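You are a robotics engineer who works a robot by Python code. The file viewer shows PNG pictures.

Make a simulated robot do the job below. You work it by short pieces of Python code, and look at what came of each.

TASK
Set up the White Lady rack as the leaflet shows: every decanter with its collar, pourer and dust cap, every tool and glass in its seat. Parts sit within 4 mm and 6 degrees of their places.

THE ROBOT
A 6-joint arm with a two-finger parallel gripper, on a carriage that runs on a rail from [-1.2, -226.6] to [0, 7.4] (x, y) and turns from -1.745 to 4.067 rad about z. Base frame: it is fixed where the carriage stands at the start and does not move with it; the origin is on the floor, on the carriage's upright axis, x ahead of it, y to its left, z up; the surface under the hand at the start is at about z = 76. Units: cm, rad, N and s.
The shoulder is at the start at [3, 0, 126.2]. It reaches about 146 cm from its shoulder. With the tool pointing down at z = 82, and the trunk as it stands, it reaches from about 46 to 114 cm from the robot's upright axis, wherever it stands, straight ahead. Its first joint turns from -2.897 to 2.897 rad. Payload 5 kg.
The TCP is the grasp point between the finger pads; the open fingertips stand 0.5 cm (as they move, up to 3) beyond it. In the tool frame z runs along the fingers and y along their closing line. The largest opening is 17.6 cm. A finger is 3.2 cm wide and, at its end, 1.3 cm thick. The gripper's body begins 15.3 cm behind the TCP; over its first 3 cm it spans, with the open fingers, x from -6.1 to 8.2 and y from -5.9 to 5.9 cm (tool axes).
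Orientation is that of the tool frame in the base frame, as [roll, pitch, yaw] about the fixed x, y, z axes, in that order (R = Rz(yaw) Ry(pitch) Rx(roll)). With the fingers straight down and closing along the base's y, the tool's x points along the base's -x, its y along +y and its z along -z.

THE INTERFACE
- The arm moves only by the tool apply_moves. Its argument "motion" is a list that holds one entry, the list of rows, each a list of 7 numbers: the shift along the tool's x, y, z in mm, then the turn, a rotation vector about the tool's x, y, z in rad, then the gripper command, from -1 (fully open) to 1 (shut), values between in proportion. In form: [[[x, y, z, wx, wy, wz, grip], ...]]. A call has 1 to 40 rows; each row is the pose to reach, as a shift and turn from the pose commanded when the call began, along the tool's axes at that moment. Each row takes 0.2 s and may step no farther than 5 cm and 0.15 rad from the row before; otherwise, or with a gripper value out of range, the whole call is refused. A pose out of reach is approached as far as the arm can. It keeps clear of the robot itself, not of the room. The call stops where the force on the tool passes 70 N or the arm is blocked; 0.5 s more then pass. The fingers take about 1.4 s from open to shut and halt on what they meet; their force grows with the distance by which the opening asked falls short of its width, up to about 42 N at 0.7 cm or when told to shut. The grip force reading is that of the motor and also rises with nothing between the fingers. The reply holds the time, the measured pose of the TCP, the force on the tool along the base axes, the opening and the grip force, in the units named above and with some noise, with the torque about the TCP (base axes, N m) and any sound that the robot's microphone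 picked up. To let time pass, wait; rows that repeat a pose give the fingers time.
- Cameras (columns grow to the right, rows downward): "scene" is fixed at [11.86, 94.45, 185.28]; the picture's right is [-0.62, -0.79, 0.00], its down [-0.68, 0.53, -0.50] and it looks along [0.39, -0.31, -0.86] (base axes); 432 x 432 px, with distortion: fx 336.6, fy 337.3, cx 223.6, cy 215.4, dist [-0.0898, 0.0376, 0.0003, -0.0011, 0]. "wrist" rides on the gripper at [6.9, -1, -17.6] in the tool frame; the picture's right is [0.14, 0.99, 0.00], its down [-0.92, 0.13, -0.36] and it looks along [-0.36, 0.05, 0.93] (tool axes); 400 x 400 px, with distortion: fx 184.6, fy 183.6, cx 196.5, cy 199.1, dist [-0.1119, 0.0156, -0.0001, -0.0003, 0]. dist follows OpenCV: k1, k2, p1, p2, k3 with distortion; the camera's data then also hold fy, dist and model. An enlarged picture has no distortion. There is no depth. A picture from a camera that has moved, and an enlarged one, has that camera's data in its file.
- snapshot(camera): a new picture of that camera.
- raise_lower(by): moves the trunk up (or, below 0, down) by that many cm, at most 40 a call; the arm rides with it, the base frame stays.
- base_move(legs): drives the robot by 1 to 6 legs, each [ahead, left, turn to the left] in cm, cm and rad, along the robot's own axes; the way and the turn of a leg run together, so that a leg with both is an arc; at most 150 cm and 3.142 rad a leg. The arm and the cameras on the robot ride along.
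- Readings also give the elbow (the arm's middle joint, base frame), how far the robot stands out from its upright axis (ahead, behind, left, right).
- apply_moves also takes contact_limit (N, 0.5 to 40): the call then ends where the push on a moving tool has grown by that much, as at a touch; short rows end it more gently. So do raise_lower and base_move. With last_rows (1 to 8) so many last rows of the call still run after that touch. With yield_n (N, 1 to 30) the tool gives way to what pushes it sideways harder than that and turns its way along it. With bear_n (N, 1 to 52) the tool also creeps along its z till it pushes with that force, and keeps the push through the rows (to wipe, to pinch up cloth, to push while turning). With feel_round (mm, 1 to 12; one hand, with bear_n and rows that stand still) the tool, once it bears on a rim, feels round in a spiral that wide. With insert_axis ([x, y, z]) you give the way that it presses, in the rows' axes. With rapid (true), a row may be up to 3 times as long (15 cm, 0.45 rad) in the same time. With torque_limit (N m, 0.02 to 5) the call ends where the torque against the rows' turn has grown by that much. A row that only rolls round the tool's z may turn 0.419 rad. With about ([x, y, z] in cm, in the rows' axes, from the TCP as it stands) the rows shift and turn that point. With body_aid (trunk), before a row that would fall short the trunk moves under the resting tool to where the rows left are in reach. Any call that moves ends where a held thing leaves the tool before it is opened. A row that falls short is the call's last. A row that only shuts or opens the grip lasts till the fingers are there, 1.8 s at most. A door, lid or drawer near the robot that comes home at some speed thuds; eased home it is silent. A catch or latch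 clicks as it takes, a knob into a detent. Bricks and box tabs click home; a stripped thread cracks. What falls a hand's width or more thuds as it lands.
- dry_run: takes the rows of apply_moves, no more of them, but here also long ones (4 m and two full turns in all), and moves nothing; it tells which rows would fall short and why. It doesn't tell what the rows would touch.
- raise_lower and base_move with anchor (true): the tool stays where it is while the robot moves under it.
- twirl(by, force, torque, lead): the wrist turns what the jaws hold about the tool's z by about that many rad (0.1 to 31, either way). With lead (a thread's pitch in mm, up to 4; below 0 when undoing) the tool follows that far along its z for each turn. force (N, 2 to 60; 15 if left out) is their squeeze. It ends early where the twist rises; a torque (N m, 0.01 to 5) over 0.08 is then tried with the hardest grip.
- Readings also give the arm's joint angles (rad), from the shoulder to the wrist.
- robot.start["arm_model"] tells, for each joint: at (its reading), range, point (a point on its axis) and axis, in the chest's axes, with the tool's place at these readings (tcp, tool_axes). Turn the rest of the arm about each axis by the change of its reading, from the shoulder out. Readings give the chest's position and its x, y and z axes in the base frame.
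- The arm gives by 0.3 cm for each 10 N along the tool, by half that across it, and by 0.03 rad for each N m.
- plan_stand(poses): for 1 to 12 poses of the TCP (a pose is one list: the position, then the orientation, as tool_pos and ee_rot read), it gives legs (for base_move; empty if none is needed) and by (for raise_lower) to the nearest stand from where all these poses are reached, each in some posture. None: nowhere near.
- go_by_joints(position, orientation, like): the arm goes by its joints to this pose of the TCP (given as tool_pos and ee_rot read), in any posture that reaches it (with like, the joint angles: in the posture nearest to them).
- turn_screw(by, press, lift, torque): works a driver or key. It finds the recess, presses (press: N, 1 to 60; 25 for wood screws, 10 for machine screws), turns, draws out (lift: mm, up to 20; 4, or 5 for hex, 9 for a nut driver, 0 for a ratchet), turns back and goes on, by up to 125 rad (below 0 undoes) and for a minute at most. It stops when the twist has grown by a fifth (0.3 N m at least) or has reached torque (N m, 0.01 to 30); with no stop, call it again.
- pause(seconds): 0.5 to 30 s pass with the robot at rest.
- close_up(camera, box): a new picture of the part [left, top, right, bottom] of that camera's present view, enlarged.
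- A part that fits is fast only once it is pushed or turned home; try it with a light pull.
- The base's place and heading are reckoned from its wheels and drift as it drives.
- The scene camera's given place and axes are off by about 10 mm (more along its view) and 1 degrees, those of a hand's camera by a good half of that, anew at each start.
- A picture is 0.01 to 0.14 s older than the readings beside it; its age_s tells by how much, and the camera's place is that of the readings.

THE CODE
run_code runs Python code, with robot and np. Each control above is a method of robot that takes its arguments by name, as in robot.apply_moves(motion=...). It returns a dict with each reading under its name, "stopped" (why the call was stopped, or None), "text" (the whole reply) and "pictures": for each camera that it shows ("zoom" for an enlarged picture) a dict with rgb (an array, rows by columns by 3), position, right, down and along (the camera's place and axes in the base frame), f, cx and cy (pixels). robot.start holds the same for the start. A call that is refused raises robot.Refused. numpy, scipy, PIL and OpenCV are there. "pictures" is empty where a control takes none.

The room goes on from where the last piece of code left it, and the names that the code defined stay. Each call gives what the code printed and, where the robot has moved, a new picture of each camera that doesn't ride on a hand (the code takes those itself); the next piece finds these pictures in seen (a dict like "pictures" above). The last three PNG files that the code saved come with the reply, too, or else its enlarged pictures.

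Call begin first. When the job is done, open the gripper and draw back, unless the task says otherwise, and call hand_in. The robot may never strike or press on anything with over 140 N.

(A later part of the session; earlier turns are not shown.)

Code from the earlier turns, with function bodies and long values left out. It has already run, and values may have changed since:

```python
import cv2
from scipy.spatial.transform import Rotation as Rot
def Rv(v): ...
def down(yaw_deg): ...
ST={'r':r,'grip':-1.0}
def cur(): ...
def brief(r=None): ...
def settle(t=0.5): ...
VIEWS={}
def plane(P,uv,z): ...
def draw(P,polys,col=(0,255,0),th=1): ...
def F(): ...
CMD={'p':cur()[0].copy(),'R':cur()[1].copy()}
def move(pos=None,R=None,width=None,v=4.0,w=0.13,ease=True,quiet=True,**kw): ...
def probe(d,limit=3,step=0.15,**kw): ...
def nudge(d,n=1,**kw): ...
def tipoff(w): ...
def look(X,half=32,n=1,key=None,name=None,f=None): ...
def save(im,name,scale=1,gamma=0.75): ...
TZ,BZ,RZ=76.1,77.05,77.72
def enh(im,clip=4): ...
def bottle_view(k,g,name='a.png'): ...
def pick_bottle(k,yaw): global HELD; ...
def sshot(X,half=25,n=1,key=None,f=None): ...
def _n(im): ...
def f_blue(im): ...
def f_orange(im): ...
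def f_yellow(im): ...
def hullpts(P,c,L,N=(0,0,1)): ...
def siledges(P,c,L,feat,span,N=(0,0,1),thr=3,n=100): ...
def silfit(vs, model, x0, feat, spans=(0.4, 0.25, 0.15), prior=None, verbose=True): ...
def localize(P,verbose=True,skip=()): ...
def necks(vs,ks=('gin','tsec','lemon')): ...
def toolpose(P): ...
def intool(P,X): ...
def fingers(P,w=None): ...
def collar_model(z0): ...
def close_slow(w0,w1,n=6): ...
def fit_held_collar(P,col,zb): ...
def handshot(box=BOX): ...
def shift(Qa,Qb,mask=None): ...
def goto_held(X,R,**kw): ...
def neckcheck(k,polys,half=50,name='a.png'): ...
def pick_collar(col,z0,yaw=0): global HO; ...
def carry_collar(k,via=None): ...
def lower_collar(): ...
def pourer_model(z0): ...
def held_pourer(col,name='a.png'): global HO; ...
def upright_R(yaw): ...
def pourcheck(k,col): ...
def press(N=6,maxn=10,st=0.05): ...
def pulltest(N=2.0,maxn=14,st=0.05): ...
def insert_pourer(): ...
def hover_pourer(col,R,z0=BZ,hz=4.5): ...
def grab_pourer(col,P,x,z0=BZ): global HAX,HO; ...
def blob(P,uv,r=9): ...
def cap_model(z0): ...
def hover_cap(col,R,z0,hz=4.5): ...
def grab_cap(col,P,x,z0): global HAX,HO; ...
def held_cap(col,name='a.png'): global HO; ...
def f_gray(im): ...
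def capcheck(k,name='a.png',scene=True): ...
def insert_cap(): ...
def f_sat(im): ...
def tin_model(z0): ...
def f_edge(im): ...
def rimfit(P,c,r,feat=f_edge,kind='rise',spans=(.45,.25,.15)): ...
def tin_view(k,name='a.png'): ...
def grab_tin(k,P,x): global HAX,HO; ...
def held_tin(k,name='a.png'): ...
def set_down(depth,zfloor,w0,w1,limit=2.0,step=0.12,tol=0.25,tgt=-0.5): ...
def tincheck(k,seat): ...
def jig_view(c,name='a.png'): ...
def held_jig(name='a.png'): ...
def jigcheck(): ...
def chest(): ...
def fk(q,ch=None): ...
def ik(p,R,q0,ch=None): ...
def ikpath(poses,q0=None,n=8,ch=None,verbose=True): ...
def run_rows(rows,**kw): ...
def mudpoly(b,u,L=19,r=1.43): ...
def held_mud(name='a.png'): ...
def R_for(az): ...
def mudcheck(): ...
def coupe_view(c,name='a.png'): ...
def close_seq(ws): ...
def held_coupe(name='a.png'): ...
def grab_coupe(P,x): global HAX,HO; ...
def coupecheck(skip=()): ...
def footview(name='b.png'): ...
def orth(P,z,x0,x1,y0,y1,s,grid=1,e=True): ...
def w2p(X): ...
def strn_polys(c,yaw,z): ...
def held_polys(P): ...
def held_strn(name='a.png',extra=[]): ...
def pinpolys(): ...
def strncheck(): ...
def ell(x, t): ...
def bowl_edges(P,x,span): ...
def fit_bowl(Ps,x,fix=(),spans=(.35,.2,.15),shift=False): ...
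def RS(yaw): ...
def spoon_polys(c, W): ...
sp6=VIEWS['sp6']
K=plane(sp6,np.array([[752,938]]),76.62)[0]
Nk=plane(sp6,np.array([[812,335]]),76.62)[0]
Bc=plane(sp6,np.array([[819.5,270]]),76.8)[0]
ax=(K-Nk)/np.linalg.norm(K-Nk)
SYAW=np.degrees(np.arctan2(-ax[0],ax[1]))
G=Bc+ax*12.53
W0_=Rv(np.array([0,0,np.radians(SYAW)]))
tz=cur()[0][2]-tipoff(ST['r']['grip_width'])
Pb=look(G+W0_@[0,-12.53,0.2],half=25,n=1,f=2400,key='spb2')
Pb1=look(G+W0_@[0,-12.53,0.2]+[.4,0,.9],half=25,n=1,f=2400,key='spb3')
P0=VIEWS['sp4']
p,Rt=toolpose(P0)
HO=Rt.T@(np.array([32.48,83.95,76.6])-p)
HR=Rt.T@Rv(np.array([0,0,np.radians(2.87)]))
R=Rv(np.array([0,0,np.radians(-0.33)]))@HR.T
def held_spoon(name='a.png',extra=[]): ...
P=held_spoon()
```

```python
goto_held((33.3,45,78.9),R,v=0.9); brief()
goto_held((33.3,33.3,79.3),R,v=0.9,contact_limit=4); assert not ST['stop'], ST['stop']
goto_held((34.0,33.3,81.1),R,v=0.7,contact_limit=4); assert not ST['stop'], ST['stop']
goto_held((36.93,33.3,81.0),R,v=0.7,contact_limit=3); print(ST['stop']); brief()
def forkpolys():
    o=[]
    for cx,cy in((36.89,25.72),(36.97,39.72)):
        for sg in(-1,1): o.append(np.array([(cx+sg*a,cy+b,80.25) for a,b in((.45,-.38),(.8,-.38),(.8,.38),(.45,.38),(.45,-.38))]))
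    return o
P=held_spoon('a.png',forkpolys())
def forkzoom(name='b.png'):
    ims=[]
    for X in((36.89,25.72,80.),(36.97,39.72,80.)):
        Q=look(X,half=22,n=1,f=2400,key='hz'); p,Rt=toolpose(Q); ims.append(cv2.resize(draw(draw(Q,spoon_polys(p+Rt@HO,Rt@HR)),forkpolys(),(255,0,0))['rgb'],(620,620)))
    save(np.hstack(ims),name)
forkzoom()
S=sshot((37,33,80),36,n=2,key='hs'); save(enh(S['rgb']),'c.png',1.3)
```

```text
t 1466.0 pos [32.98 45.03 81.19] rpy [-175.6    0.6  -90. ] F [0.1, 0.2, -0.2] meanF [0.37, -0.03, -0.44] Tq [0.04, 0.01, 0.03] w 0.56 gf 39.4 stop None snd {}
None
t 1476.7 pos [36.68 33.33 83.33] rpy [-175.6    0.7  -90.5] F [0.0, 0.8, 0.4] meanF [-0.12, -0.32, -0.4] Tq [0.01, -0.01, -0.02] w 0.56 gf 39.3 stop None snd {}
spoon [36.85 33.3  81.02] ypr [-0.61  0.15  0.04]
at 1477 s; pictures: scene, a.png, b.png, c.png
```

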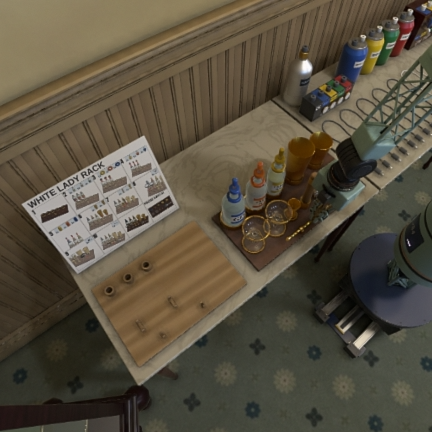

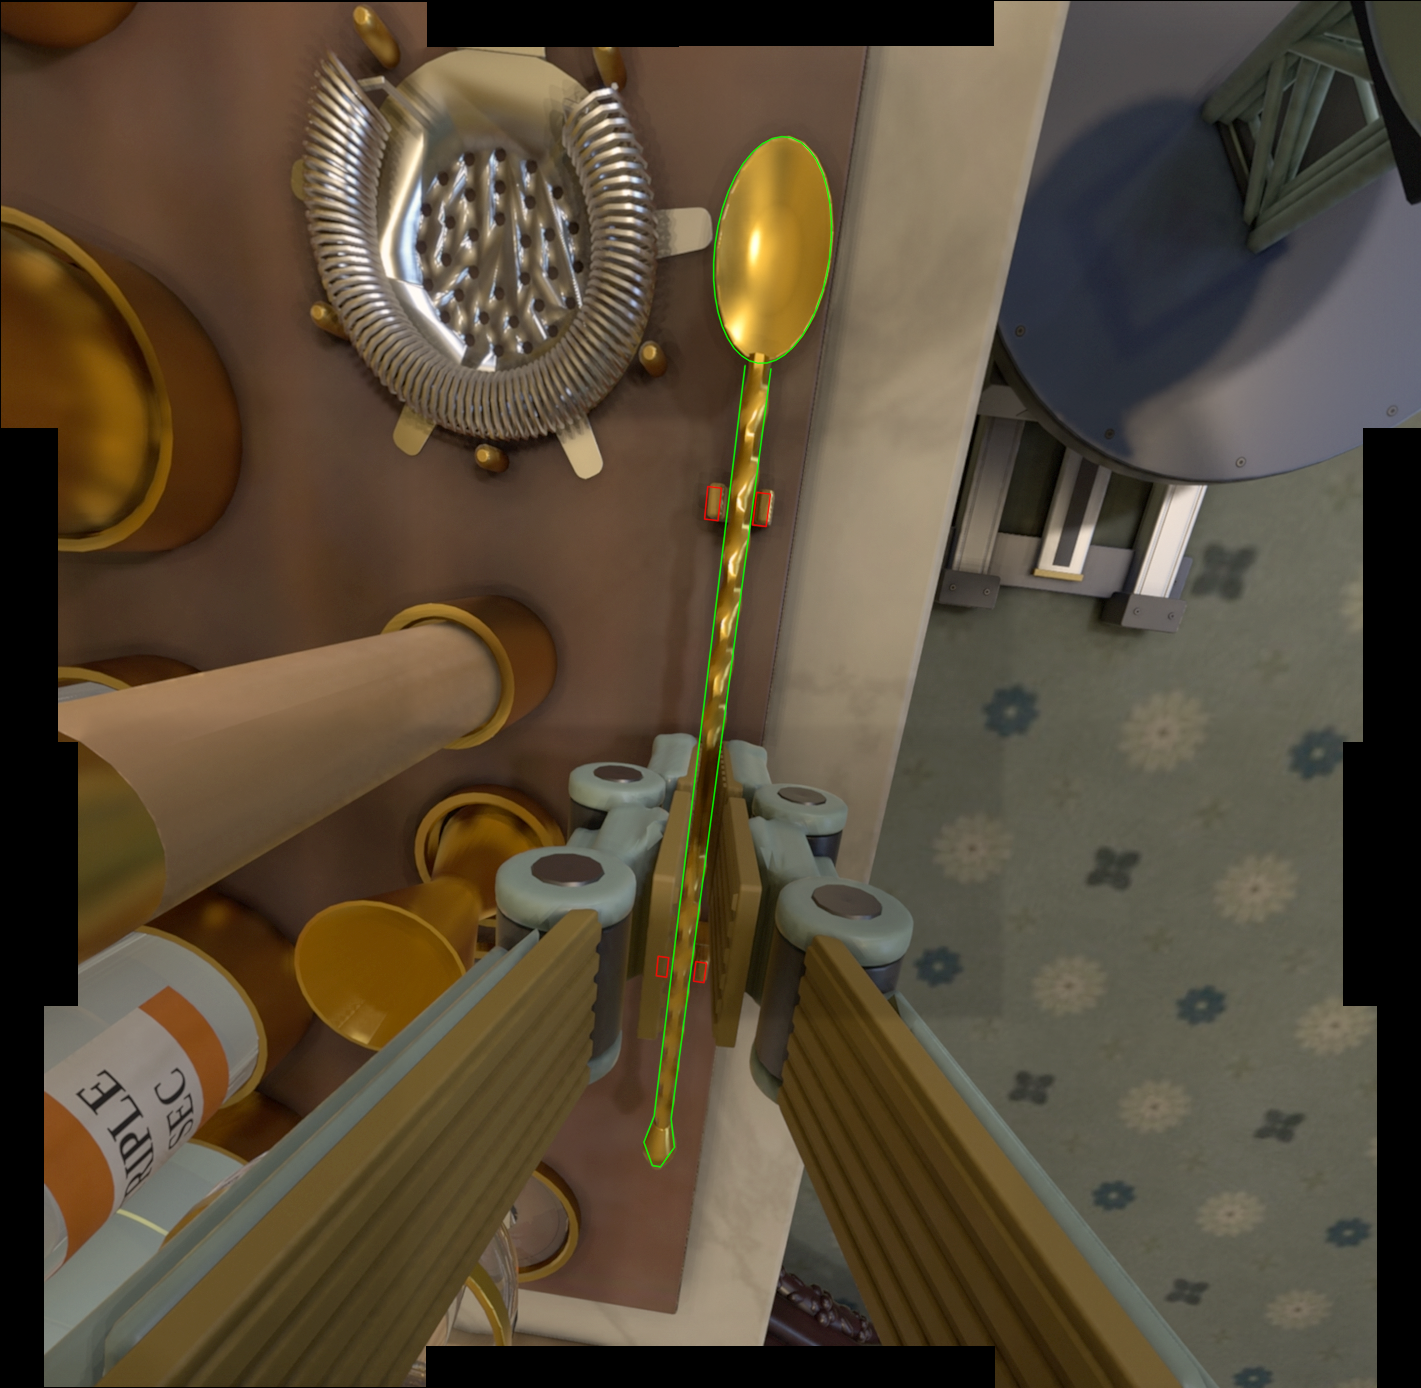

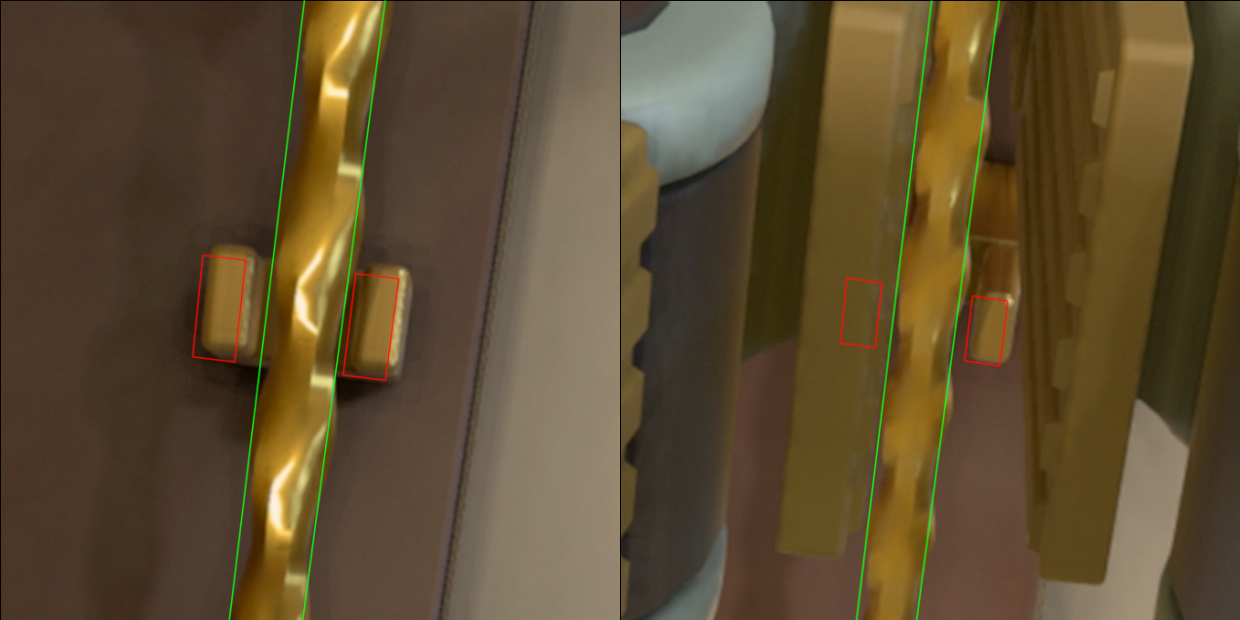

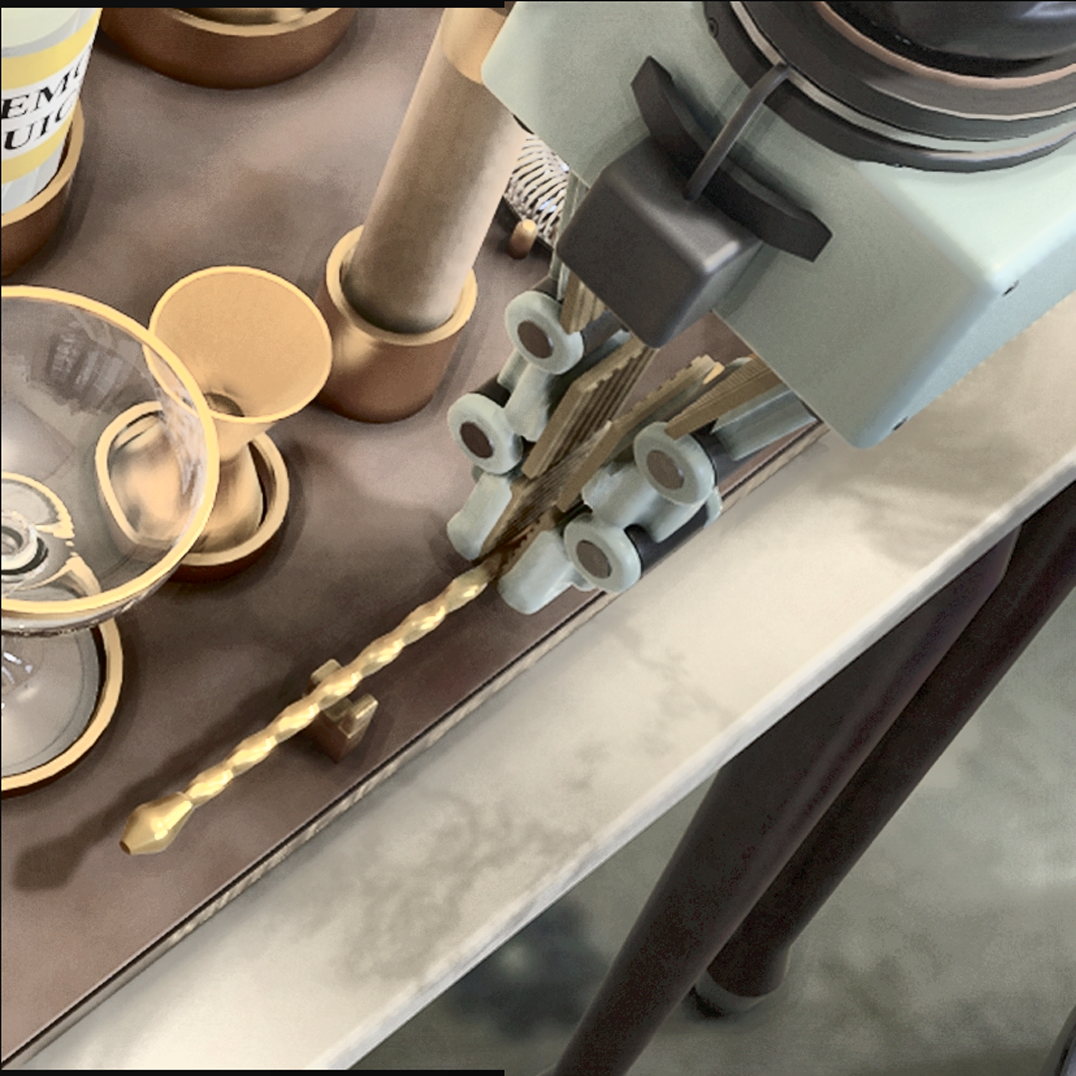

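```python
probe((0.02,0,-1.05),1.8,0.1); print(ST['stop']); brief()
tp,tR=cur(); print(tp+tR@HO)
forkzoom('b.png')
S=sshot((37,39,80),20,n=1,key='hs'); save(enh(S['rgb']),'c.png',1.7)
```

```text
None
t 1479.7 pos [36.74 33.34 82.24] rpy [-175.6    0.7  -90.5] F [0.2, -0.4, -0.6] meanF [0.53, -0.02, -0.59] Tq [0.0, 0.0, 0.01] w 0.56 gf 39.6 stop None snd {}
[36.97 33.32 79.91]
at 1480 s; pictures: scene, b.png, c.png
```

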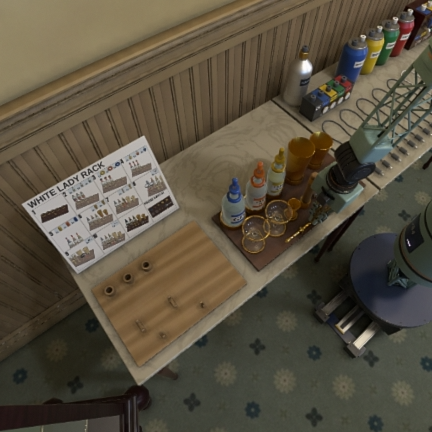

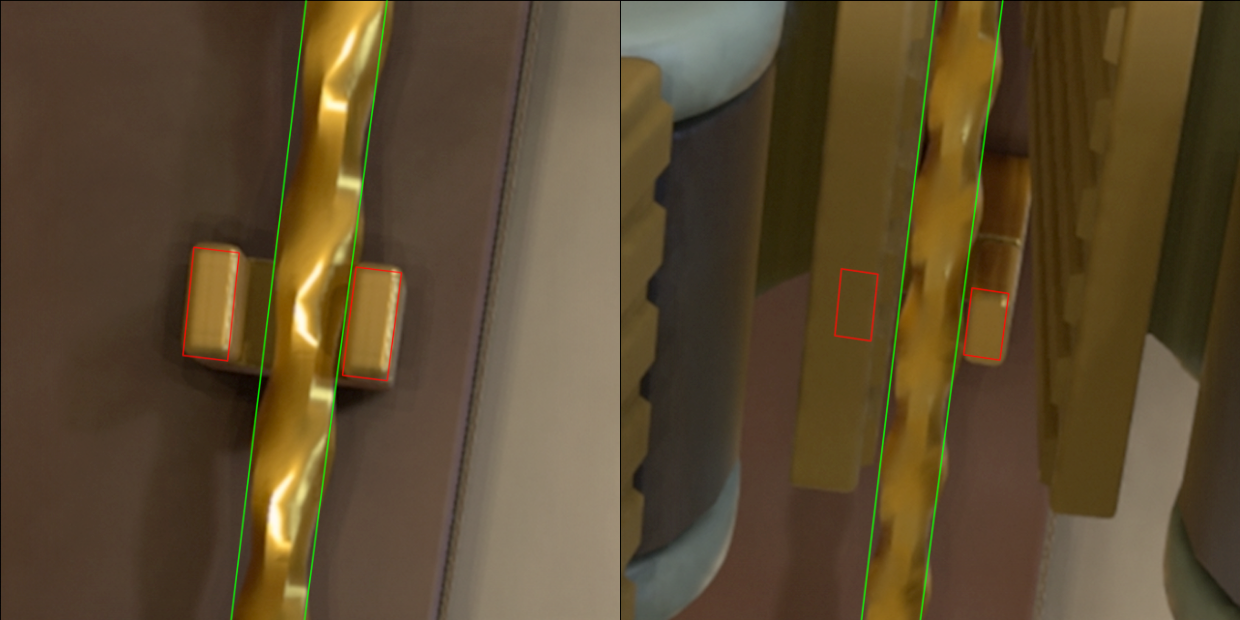

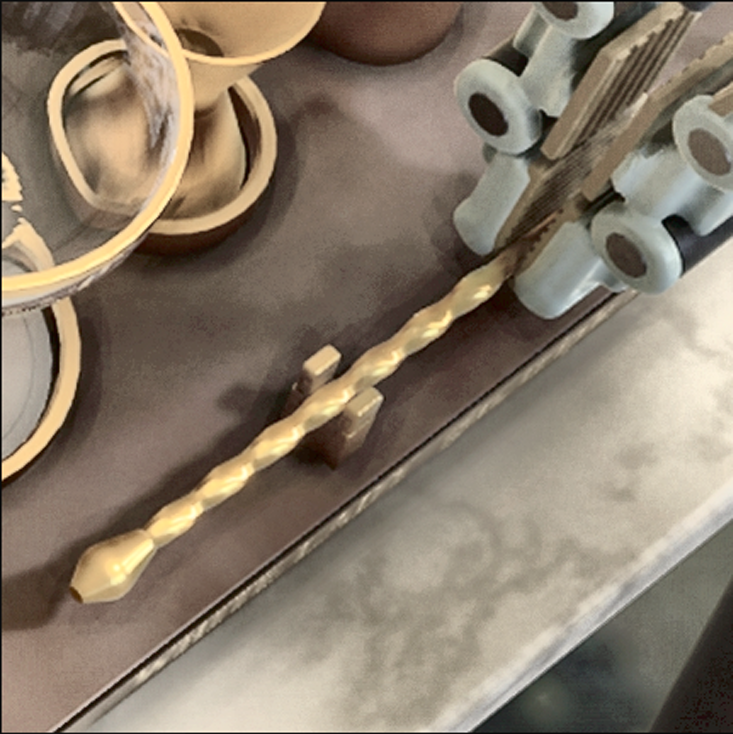

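```python
probe((0.05,0,-0.8),1.8,0.05); print(ST['stop']); brief()
tp,tR=cur(); print(tp+tR@HO)
forkzoom('b.png')
P=held_spoon('a.png',forkpolys())
S=sshot((37,39,80),20,n=1,key='hs'); save(enh(S['rgb']),'c.png',1.7)
```

```text
stopped in row 2: the force on the tool changed by as much as was asked; the commanded pose now lies on the row's line, as far along as the tool got
t 1481.2 pos [36.73 33.37 82.23] rpy [-175.7    0.8  -90.4] F [1.0, -0.2, 0.0] meanF [0.63, -0.07, -0.87] Tq [0.02, -0.04, 0.05] w 0.56 gf 39.2 stop None snd {}
[36.96 33.35 79.9 ]
spoon [36.88 33.38 79.92] ypr [-0.42  0.25 -0.05]
at 1481 s; pictures: scene, b.png, a.png, c.png
```

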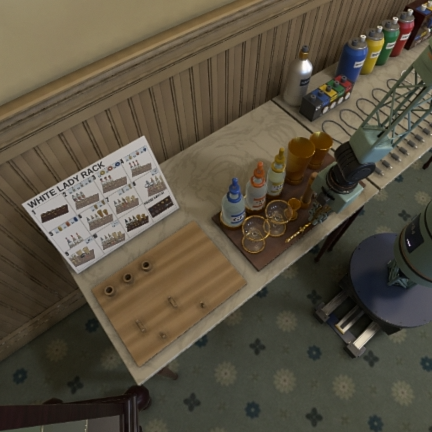

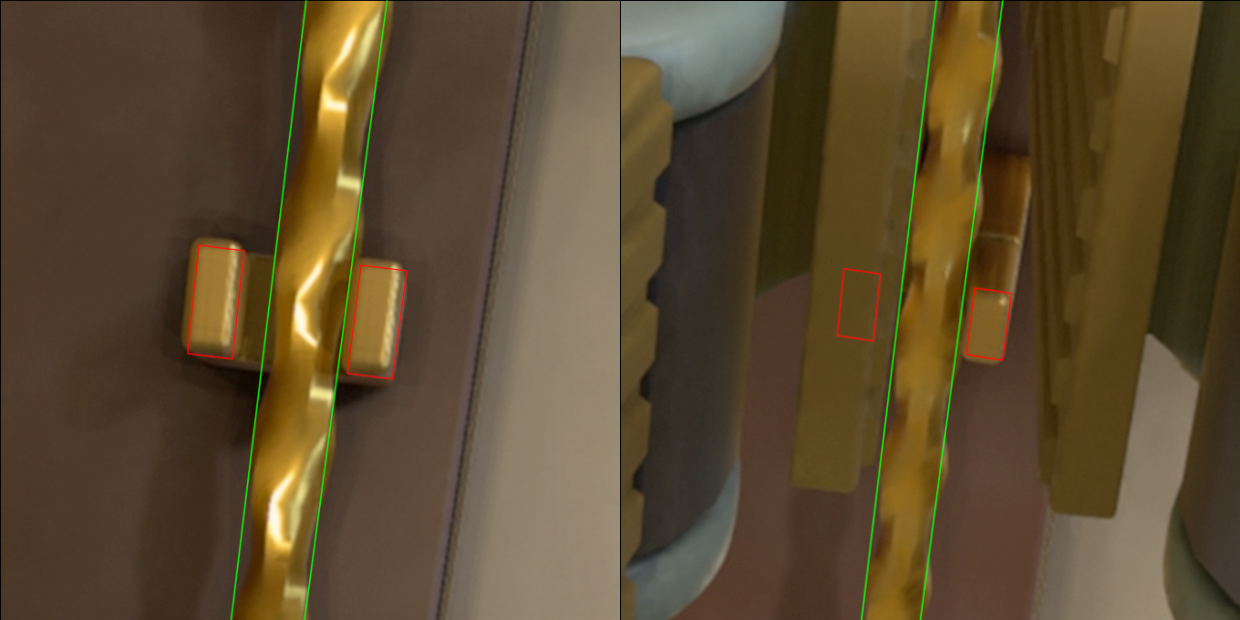

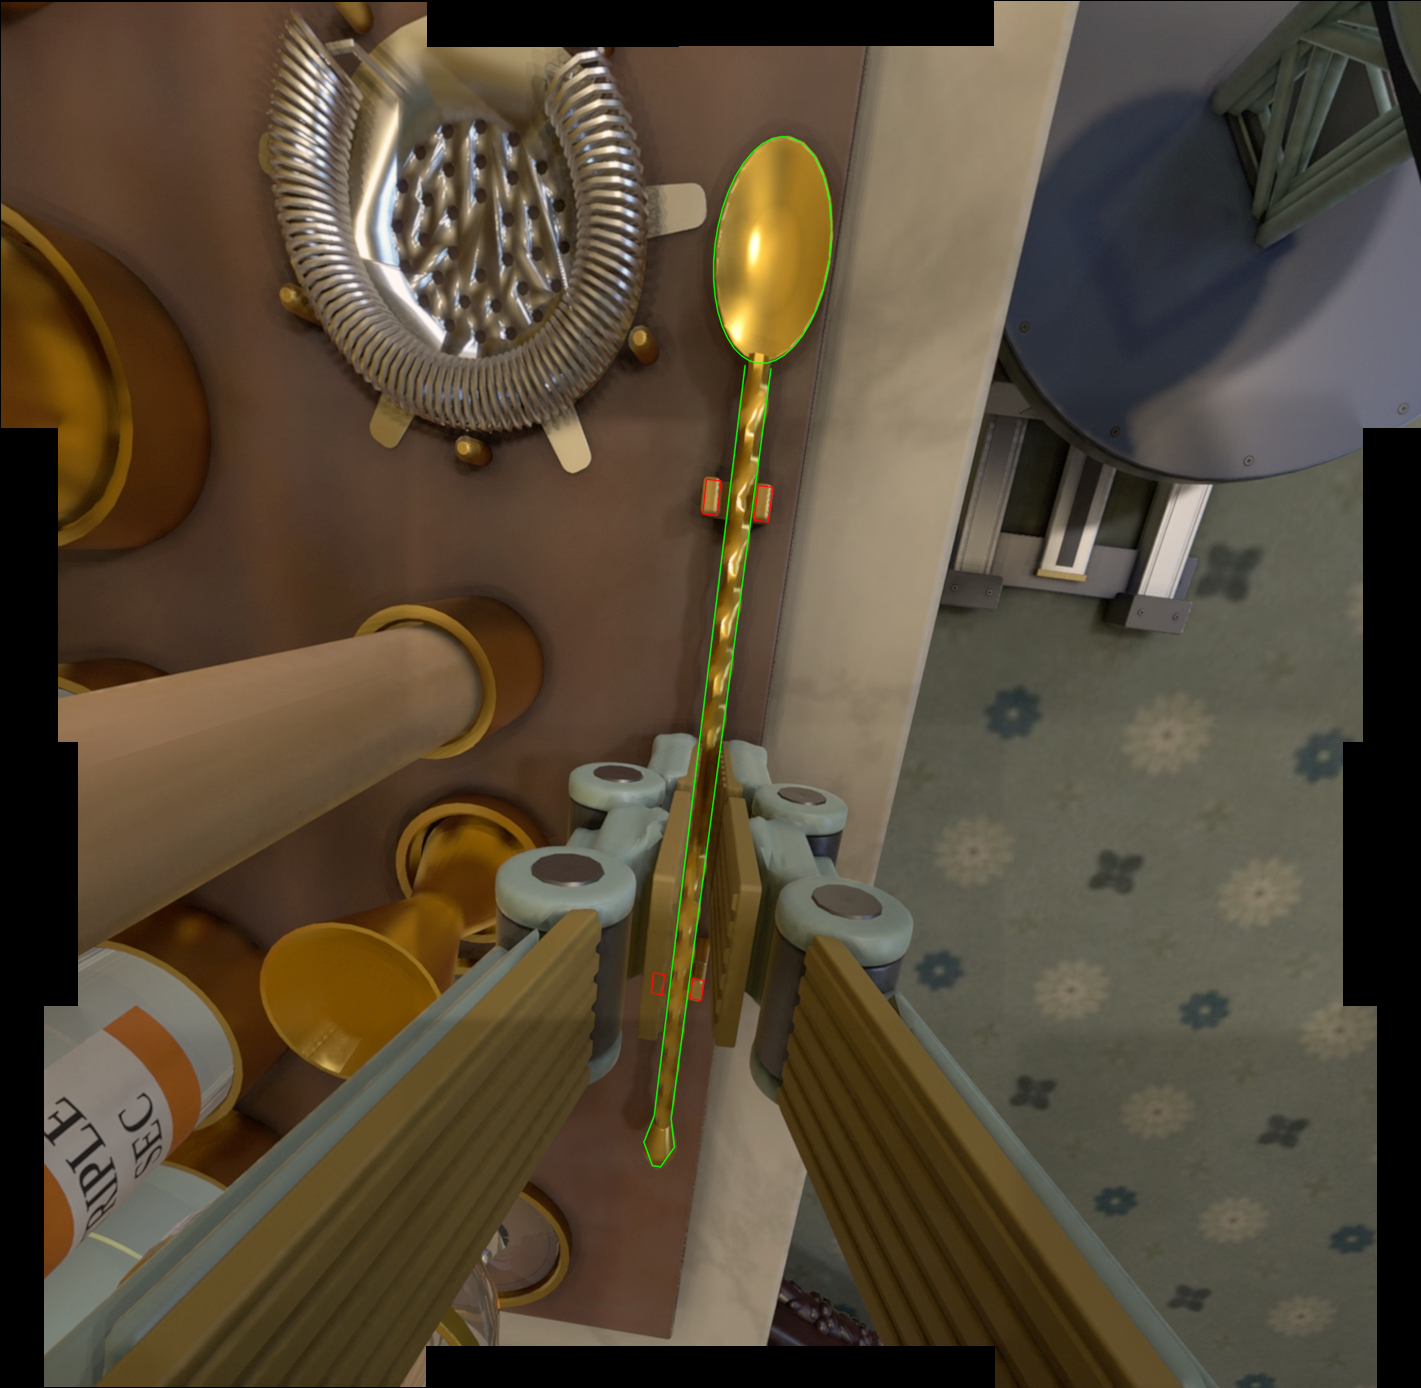

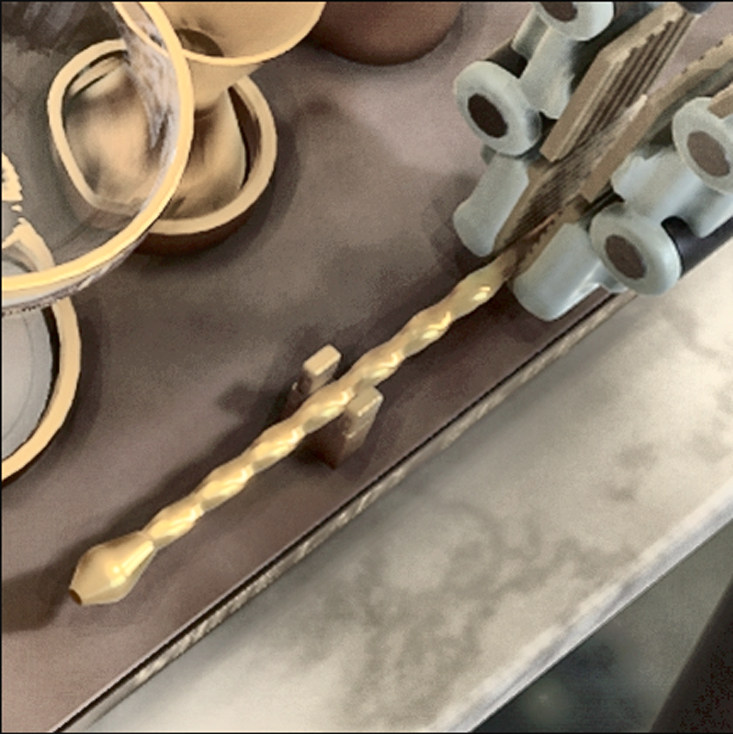

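```python
nudge((0.1,-0.04,0)); brief()
probe((0,0,-0.8),2.2,0.05); print(ST['stop']); brief()
tp,tR=cur(); print(tp+tR@HO)
forkzoom('b.png')
P=held_spoon('a.png',forkpolys())
S=sshot((37,39,80),20,n=1,key='hs'); save(enh(S['rgb']),'c.png',1.7)
```

```text
t 1482.0 pos [36.78 33.29 82.01] rpy [-175.7    0.8  -90.5] F [0.8, 0.5, 0.0] meanF [-0.12, 0.35, -0.43] Tq [0.04, 0.04, 0.0] w 0.56 gf 39.6 stop None snd {}
stopped in row 7: the force on the tool changed by as much as was asked; the commanded pose now lies on the row's line, as far along as the tool got
t 1484.5 pos [36.72 33.19 81.98] rpy [-175.6    0.7  -90.5] F [-0.1, 0.2, -1.6] meanF [-0.54, -0.13, 0.24] Tq [-0.02, -0.01, -0.01] w 0.56 gf 39.2 stop None snd {}
[36.95 33.16 79.65]
spoon [36.94 33.26 79.67] ypr [-0.6   0.15 -0.05]
at 1484 s; pictures: scene, b.png, a.png, c.png
```

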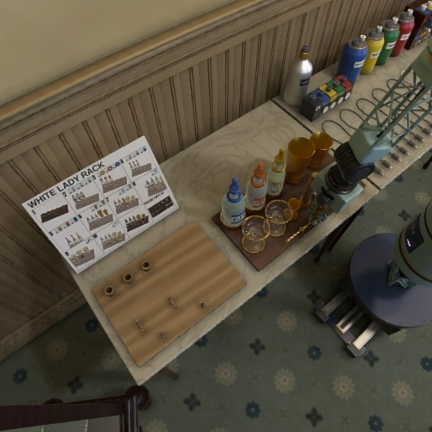

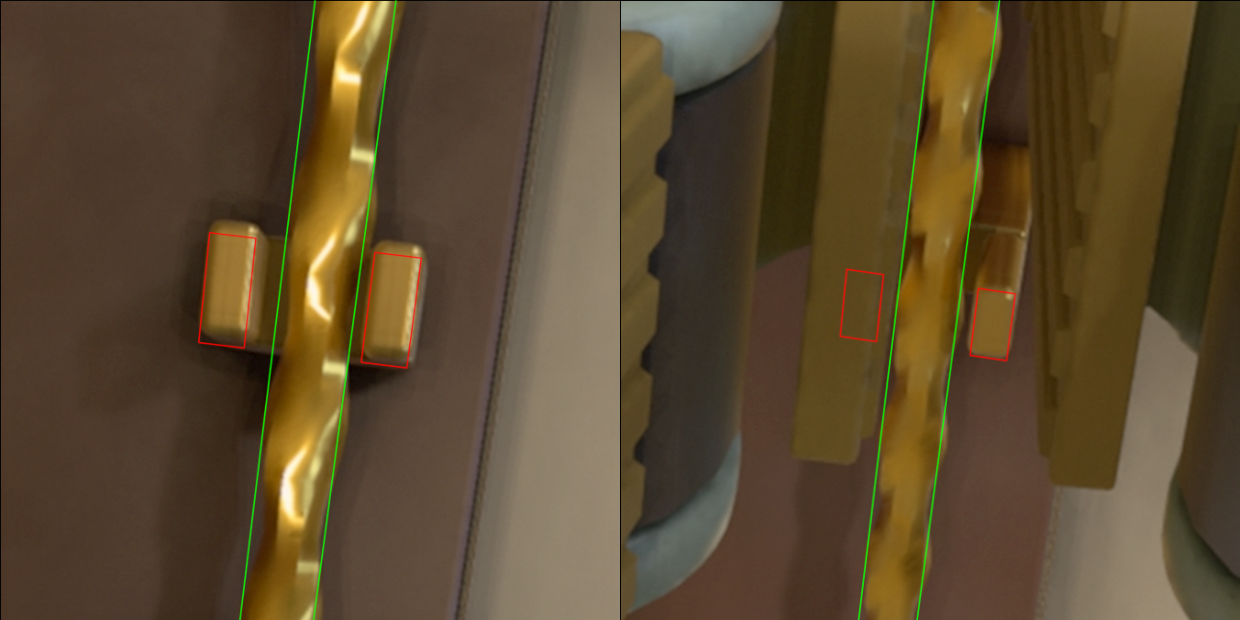

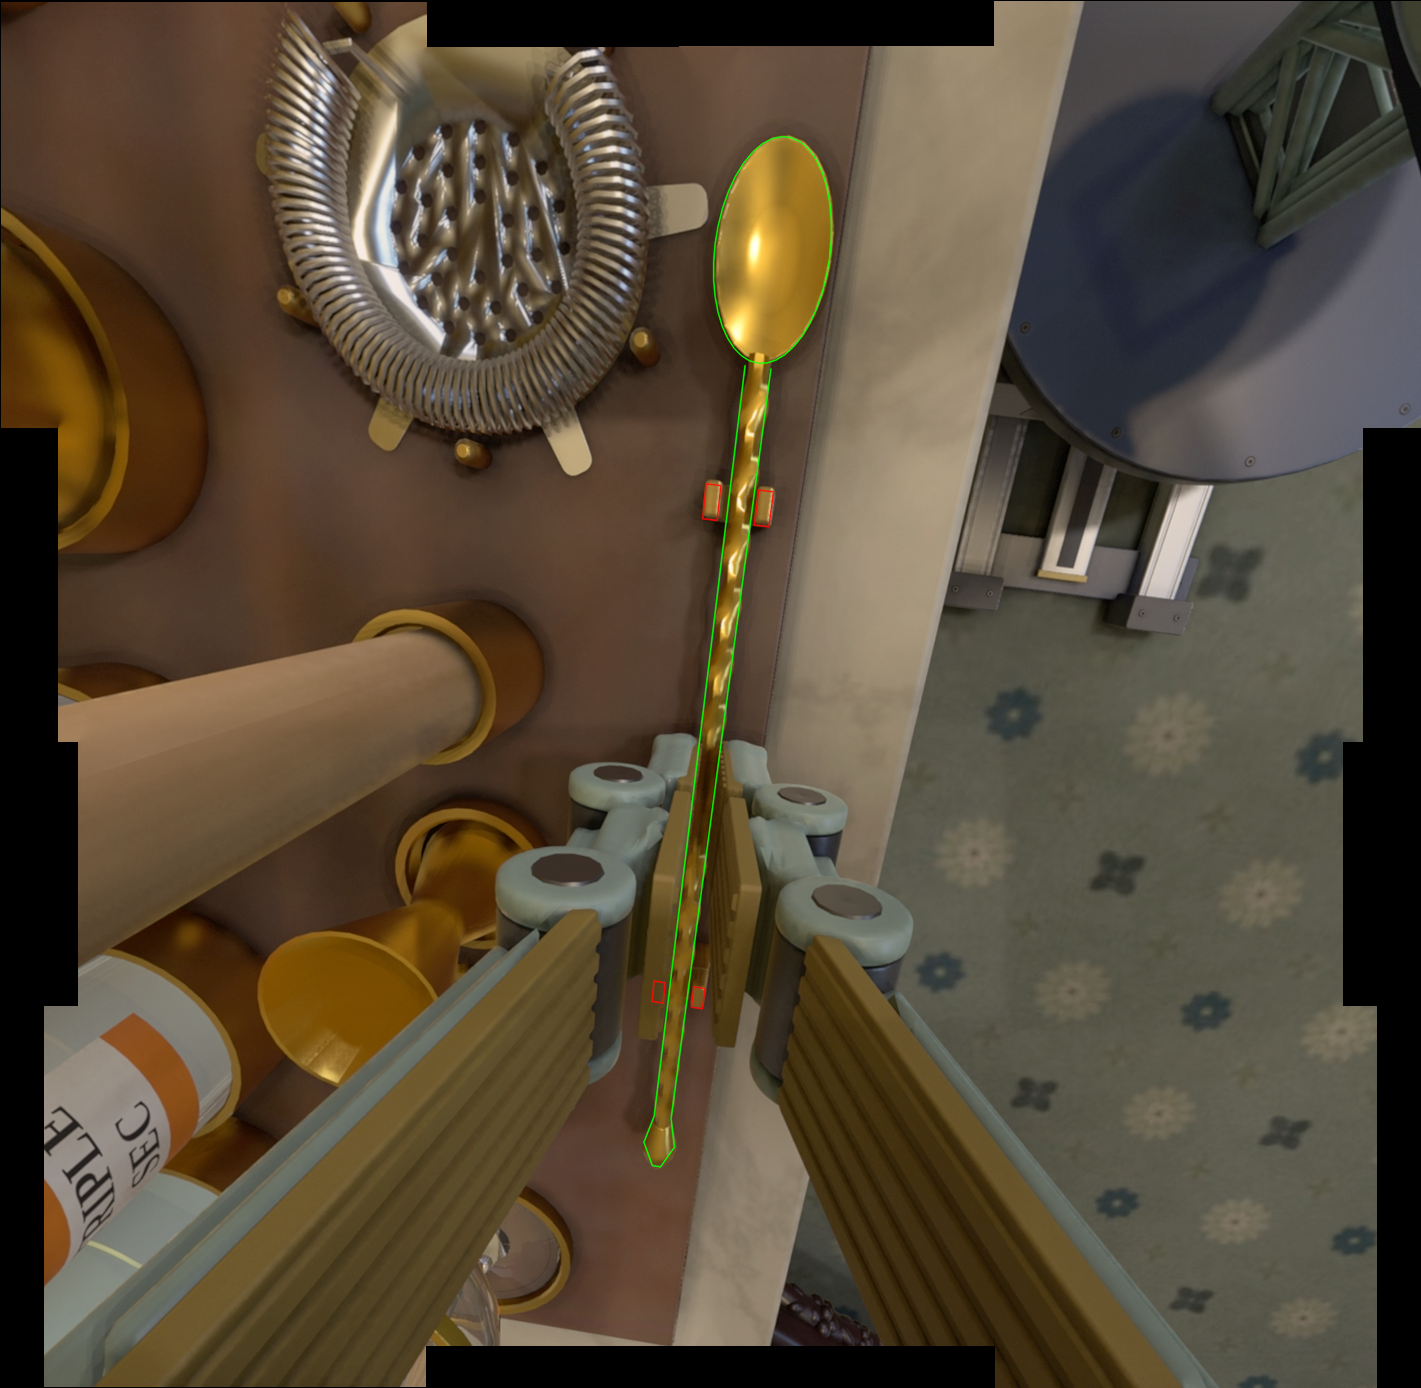

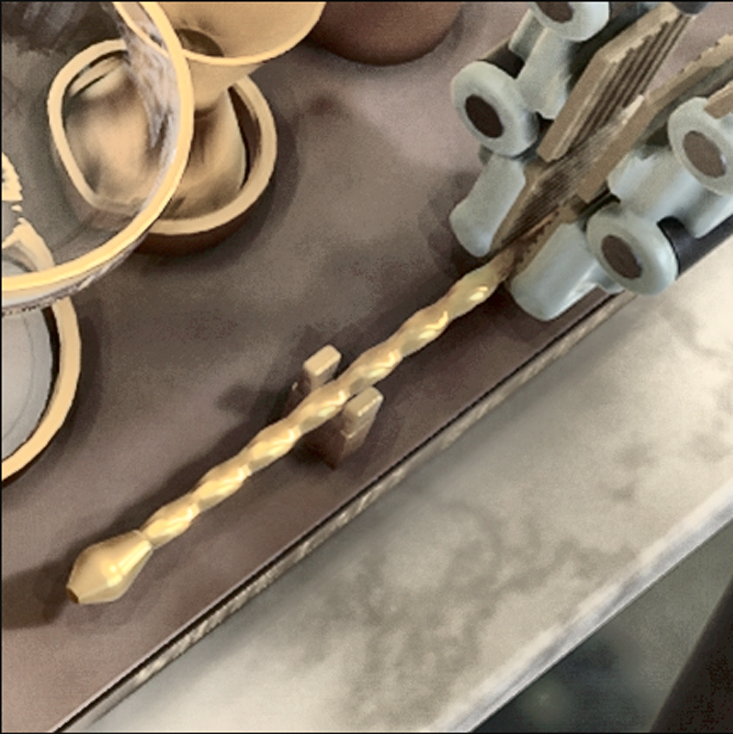

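```python
probe((-0.02,0,-0.35),3.0,0.04); print(ST['stop']); settle(1); brief()
tp,tR=cur(); print(tp+tR@HO)
forkzoom('b.png')
Pb0=look(tp+tR@(HO+HR@[0,-12.53,.2]),half=25,n=1,f=2400,key='spb4'); save(Pb0,'a.png')
```

```text
stopped in row 7: the force on the tool changed by as much as was asked; the commanded pose now lies on the row's line, as far along as the tool got
t 1487.9 pos [36.74 33.19 81.93] rpy [-175.6    0.6  -90.5] F [-0.2, -0.4, 0.4] meanF [-0.02, -0.1, 0.46] Tq [-0.06, 0.03, 0.0] w 0.56 gf 39.6 stop None snd {}
[36.97 33.16 79.6 ]
at 1488 s; pictures: scene, b.png, a.png
```

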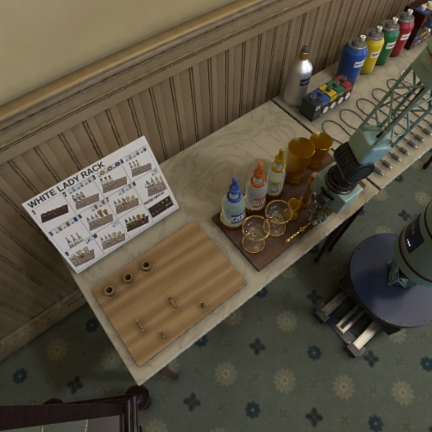

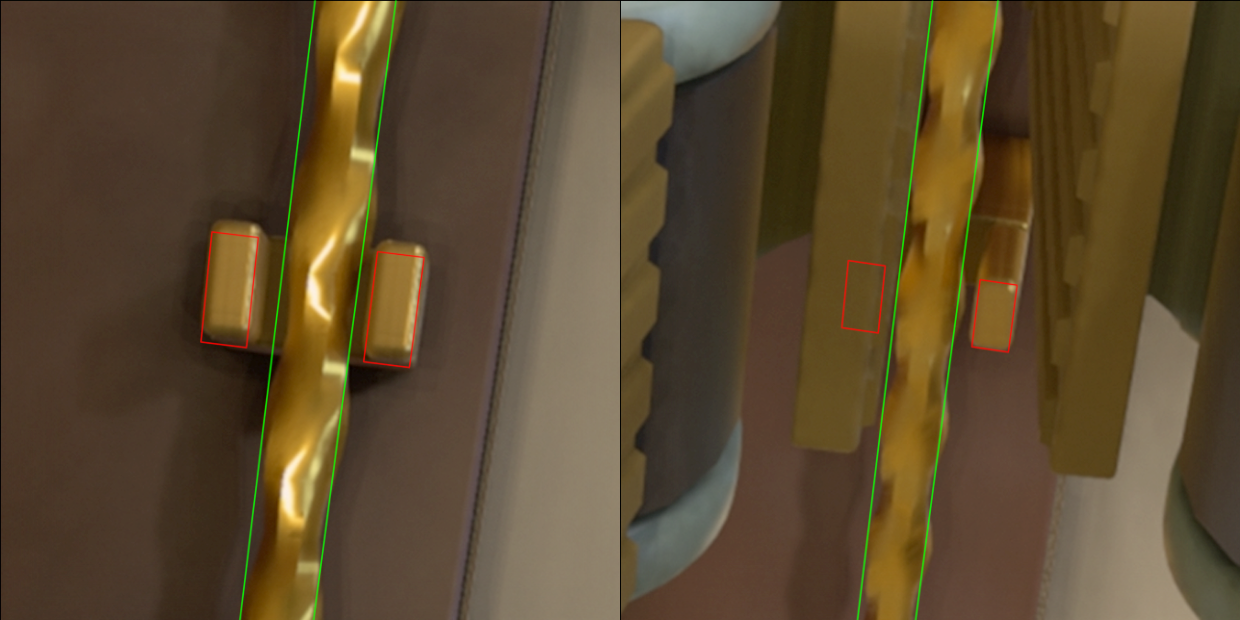

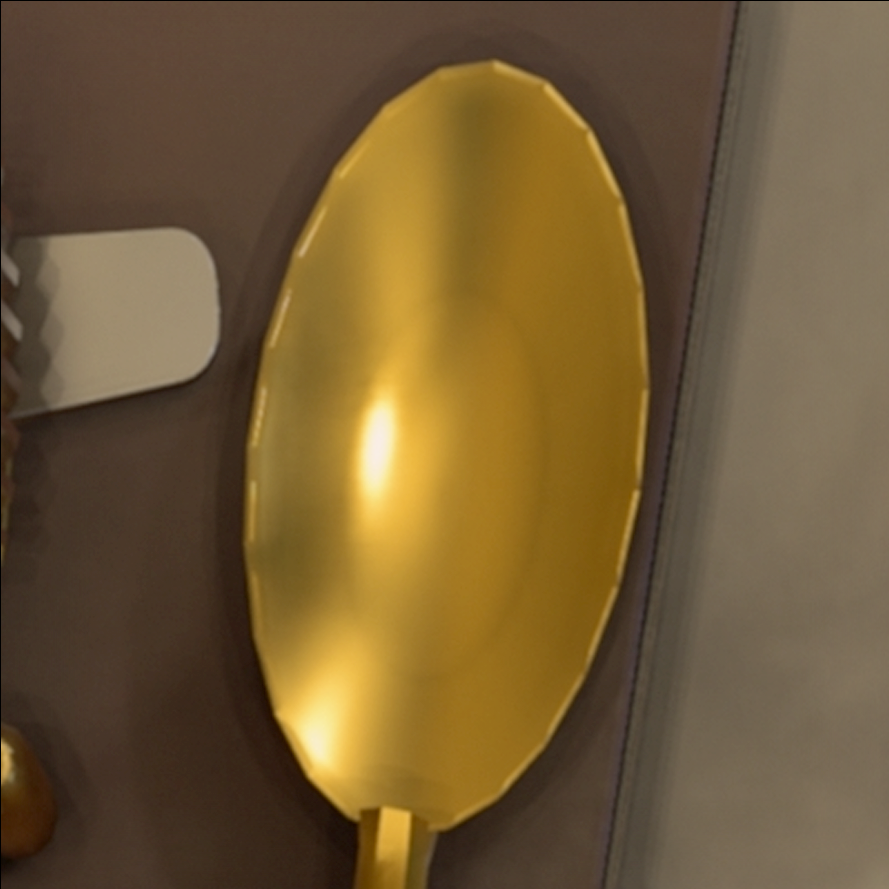

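```python
close_seq([0.7,1.05,1.4,1.8]); brief()
Xb=tp+tR@(HO+HR@[0,-12.53,.2])
Pa=look(Xb,half=25,n=1,f=2400,key='spb5'); settle(4)
Pb=look(Xb,half=25,n=1,f=2400,key='spb6'); brief()
save(np.hstack([cv2.resize(x['rgb'],(500,500)) for x in (Pb0,Pa,Pb)]),'a.png')
forkzoom('b.png')
```

```text
t 1489.6 pos [36.76 33.22 81.93] rpy [-175.6    0.6  -90.4] F [-0.3, 0.5, -0.6] meanF [0.3, -0.25, -0.16] Tq [-0.01, 0.01, -0.01] w 1.83 gf 0.1 stop None snd {}
t 1493.6 pos [36.76 33.21 81.93] rpy [-175.6    0.6  -90.4] F [0.5, 0.3, 0.7] meanF [0.05, -0.1, -0.15] Tq [-0.04, 0.0, -0.01] w 1.83 gf 0.0 stop None snd {}
at 1494 s; pictures: scene, a.png, b.png
```

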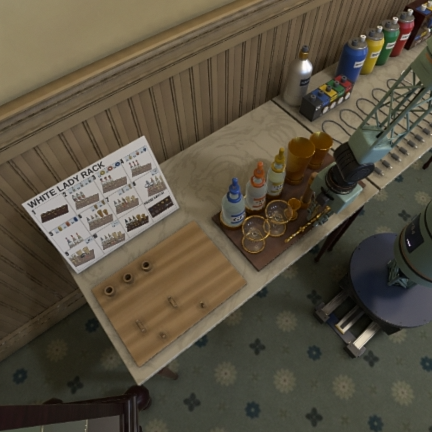

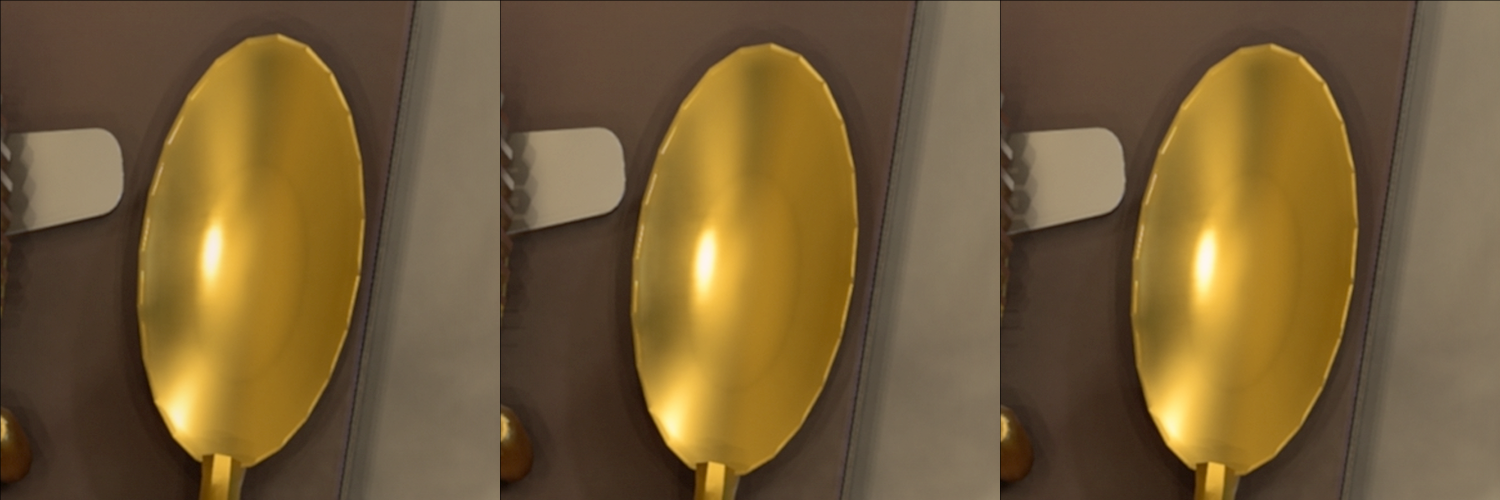

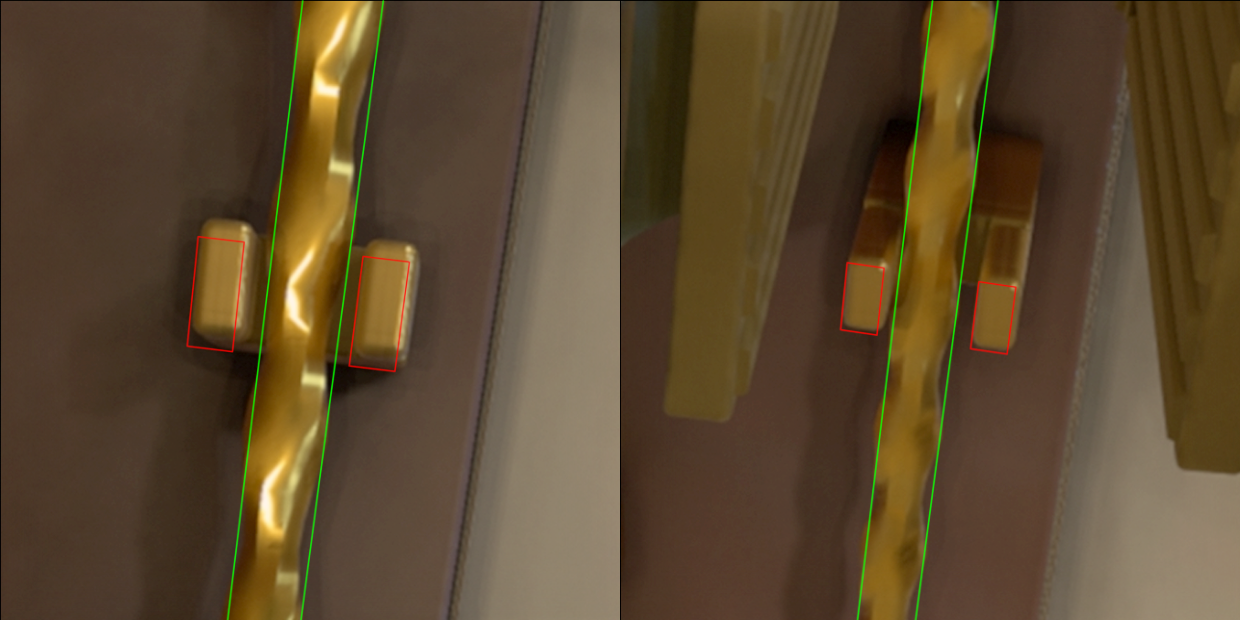

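```python
probe(-CMD['R'][:,2]*2.2,2.5,0.25); print(ST['stop']); assert not ST['stop']
move(CMD['p']+[-2.5,0,12],v=2); brief()
move((36,31,104),down(90),width=11,v=3); brief()
P=look((37,32,79.6),half=85,n=3,f=1200,key='f0'); save(draw(P,forkpolys(),(255,0,0)),'a.png')
move((24,38,100),down(90),v=3); brief()
P=look((38,30,79.6),half=75,n=3,f=1200,key='f1'); save(draw(P,forkpolys(),(255,0,0)),'b.png')
S=sshot((40,32,80),42,n=3,key='f2'); save(draw(S,forkpolys(),(255,0,0)),'c.png')
```

```text
None
t 1499.3 pos [34.1  33.34 96.06] rpy [-175.6    0.6  -90.4] F [-0.1, -0.7, 0.5] meanF [0.01, -0.03, 0.22] Tq [-0.02, -0.03, -0.02] w 1.83 gf 0.1 stop None snd {}
t 1501.2 pos [ 35.86  30.99 103.99] rpy [-179.9    0.4  -90.1] F [0.8, 0.5, 0.5] meanF [0.13, -0.43, 0.35] Tq [0.01, 0.03, -0.02] w 10.98 gf 0.1 stop None snd {}
t 1503.7 pos [23.94 37.87 99.94] rpy [-179.9    0.1  -90.2] F [0.7, 0.1, -0.1] meanF [-0.21, 0.23, -0.11] Tq [-0.01, -0.01, -0.01] w 10.98 gf 0.0 stop None snd {}
at 1504 s; pictures: scene, a.png, b.png, c.png
```

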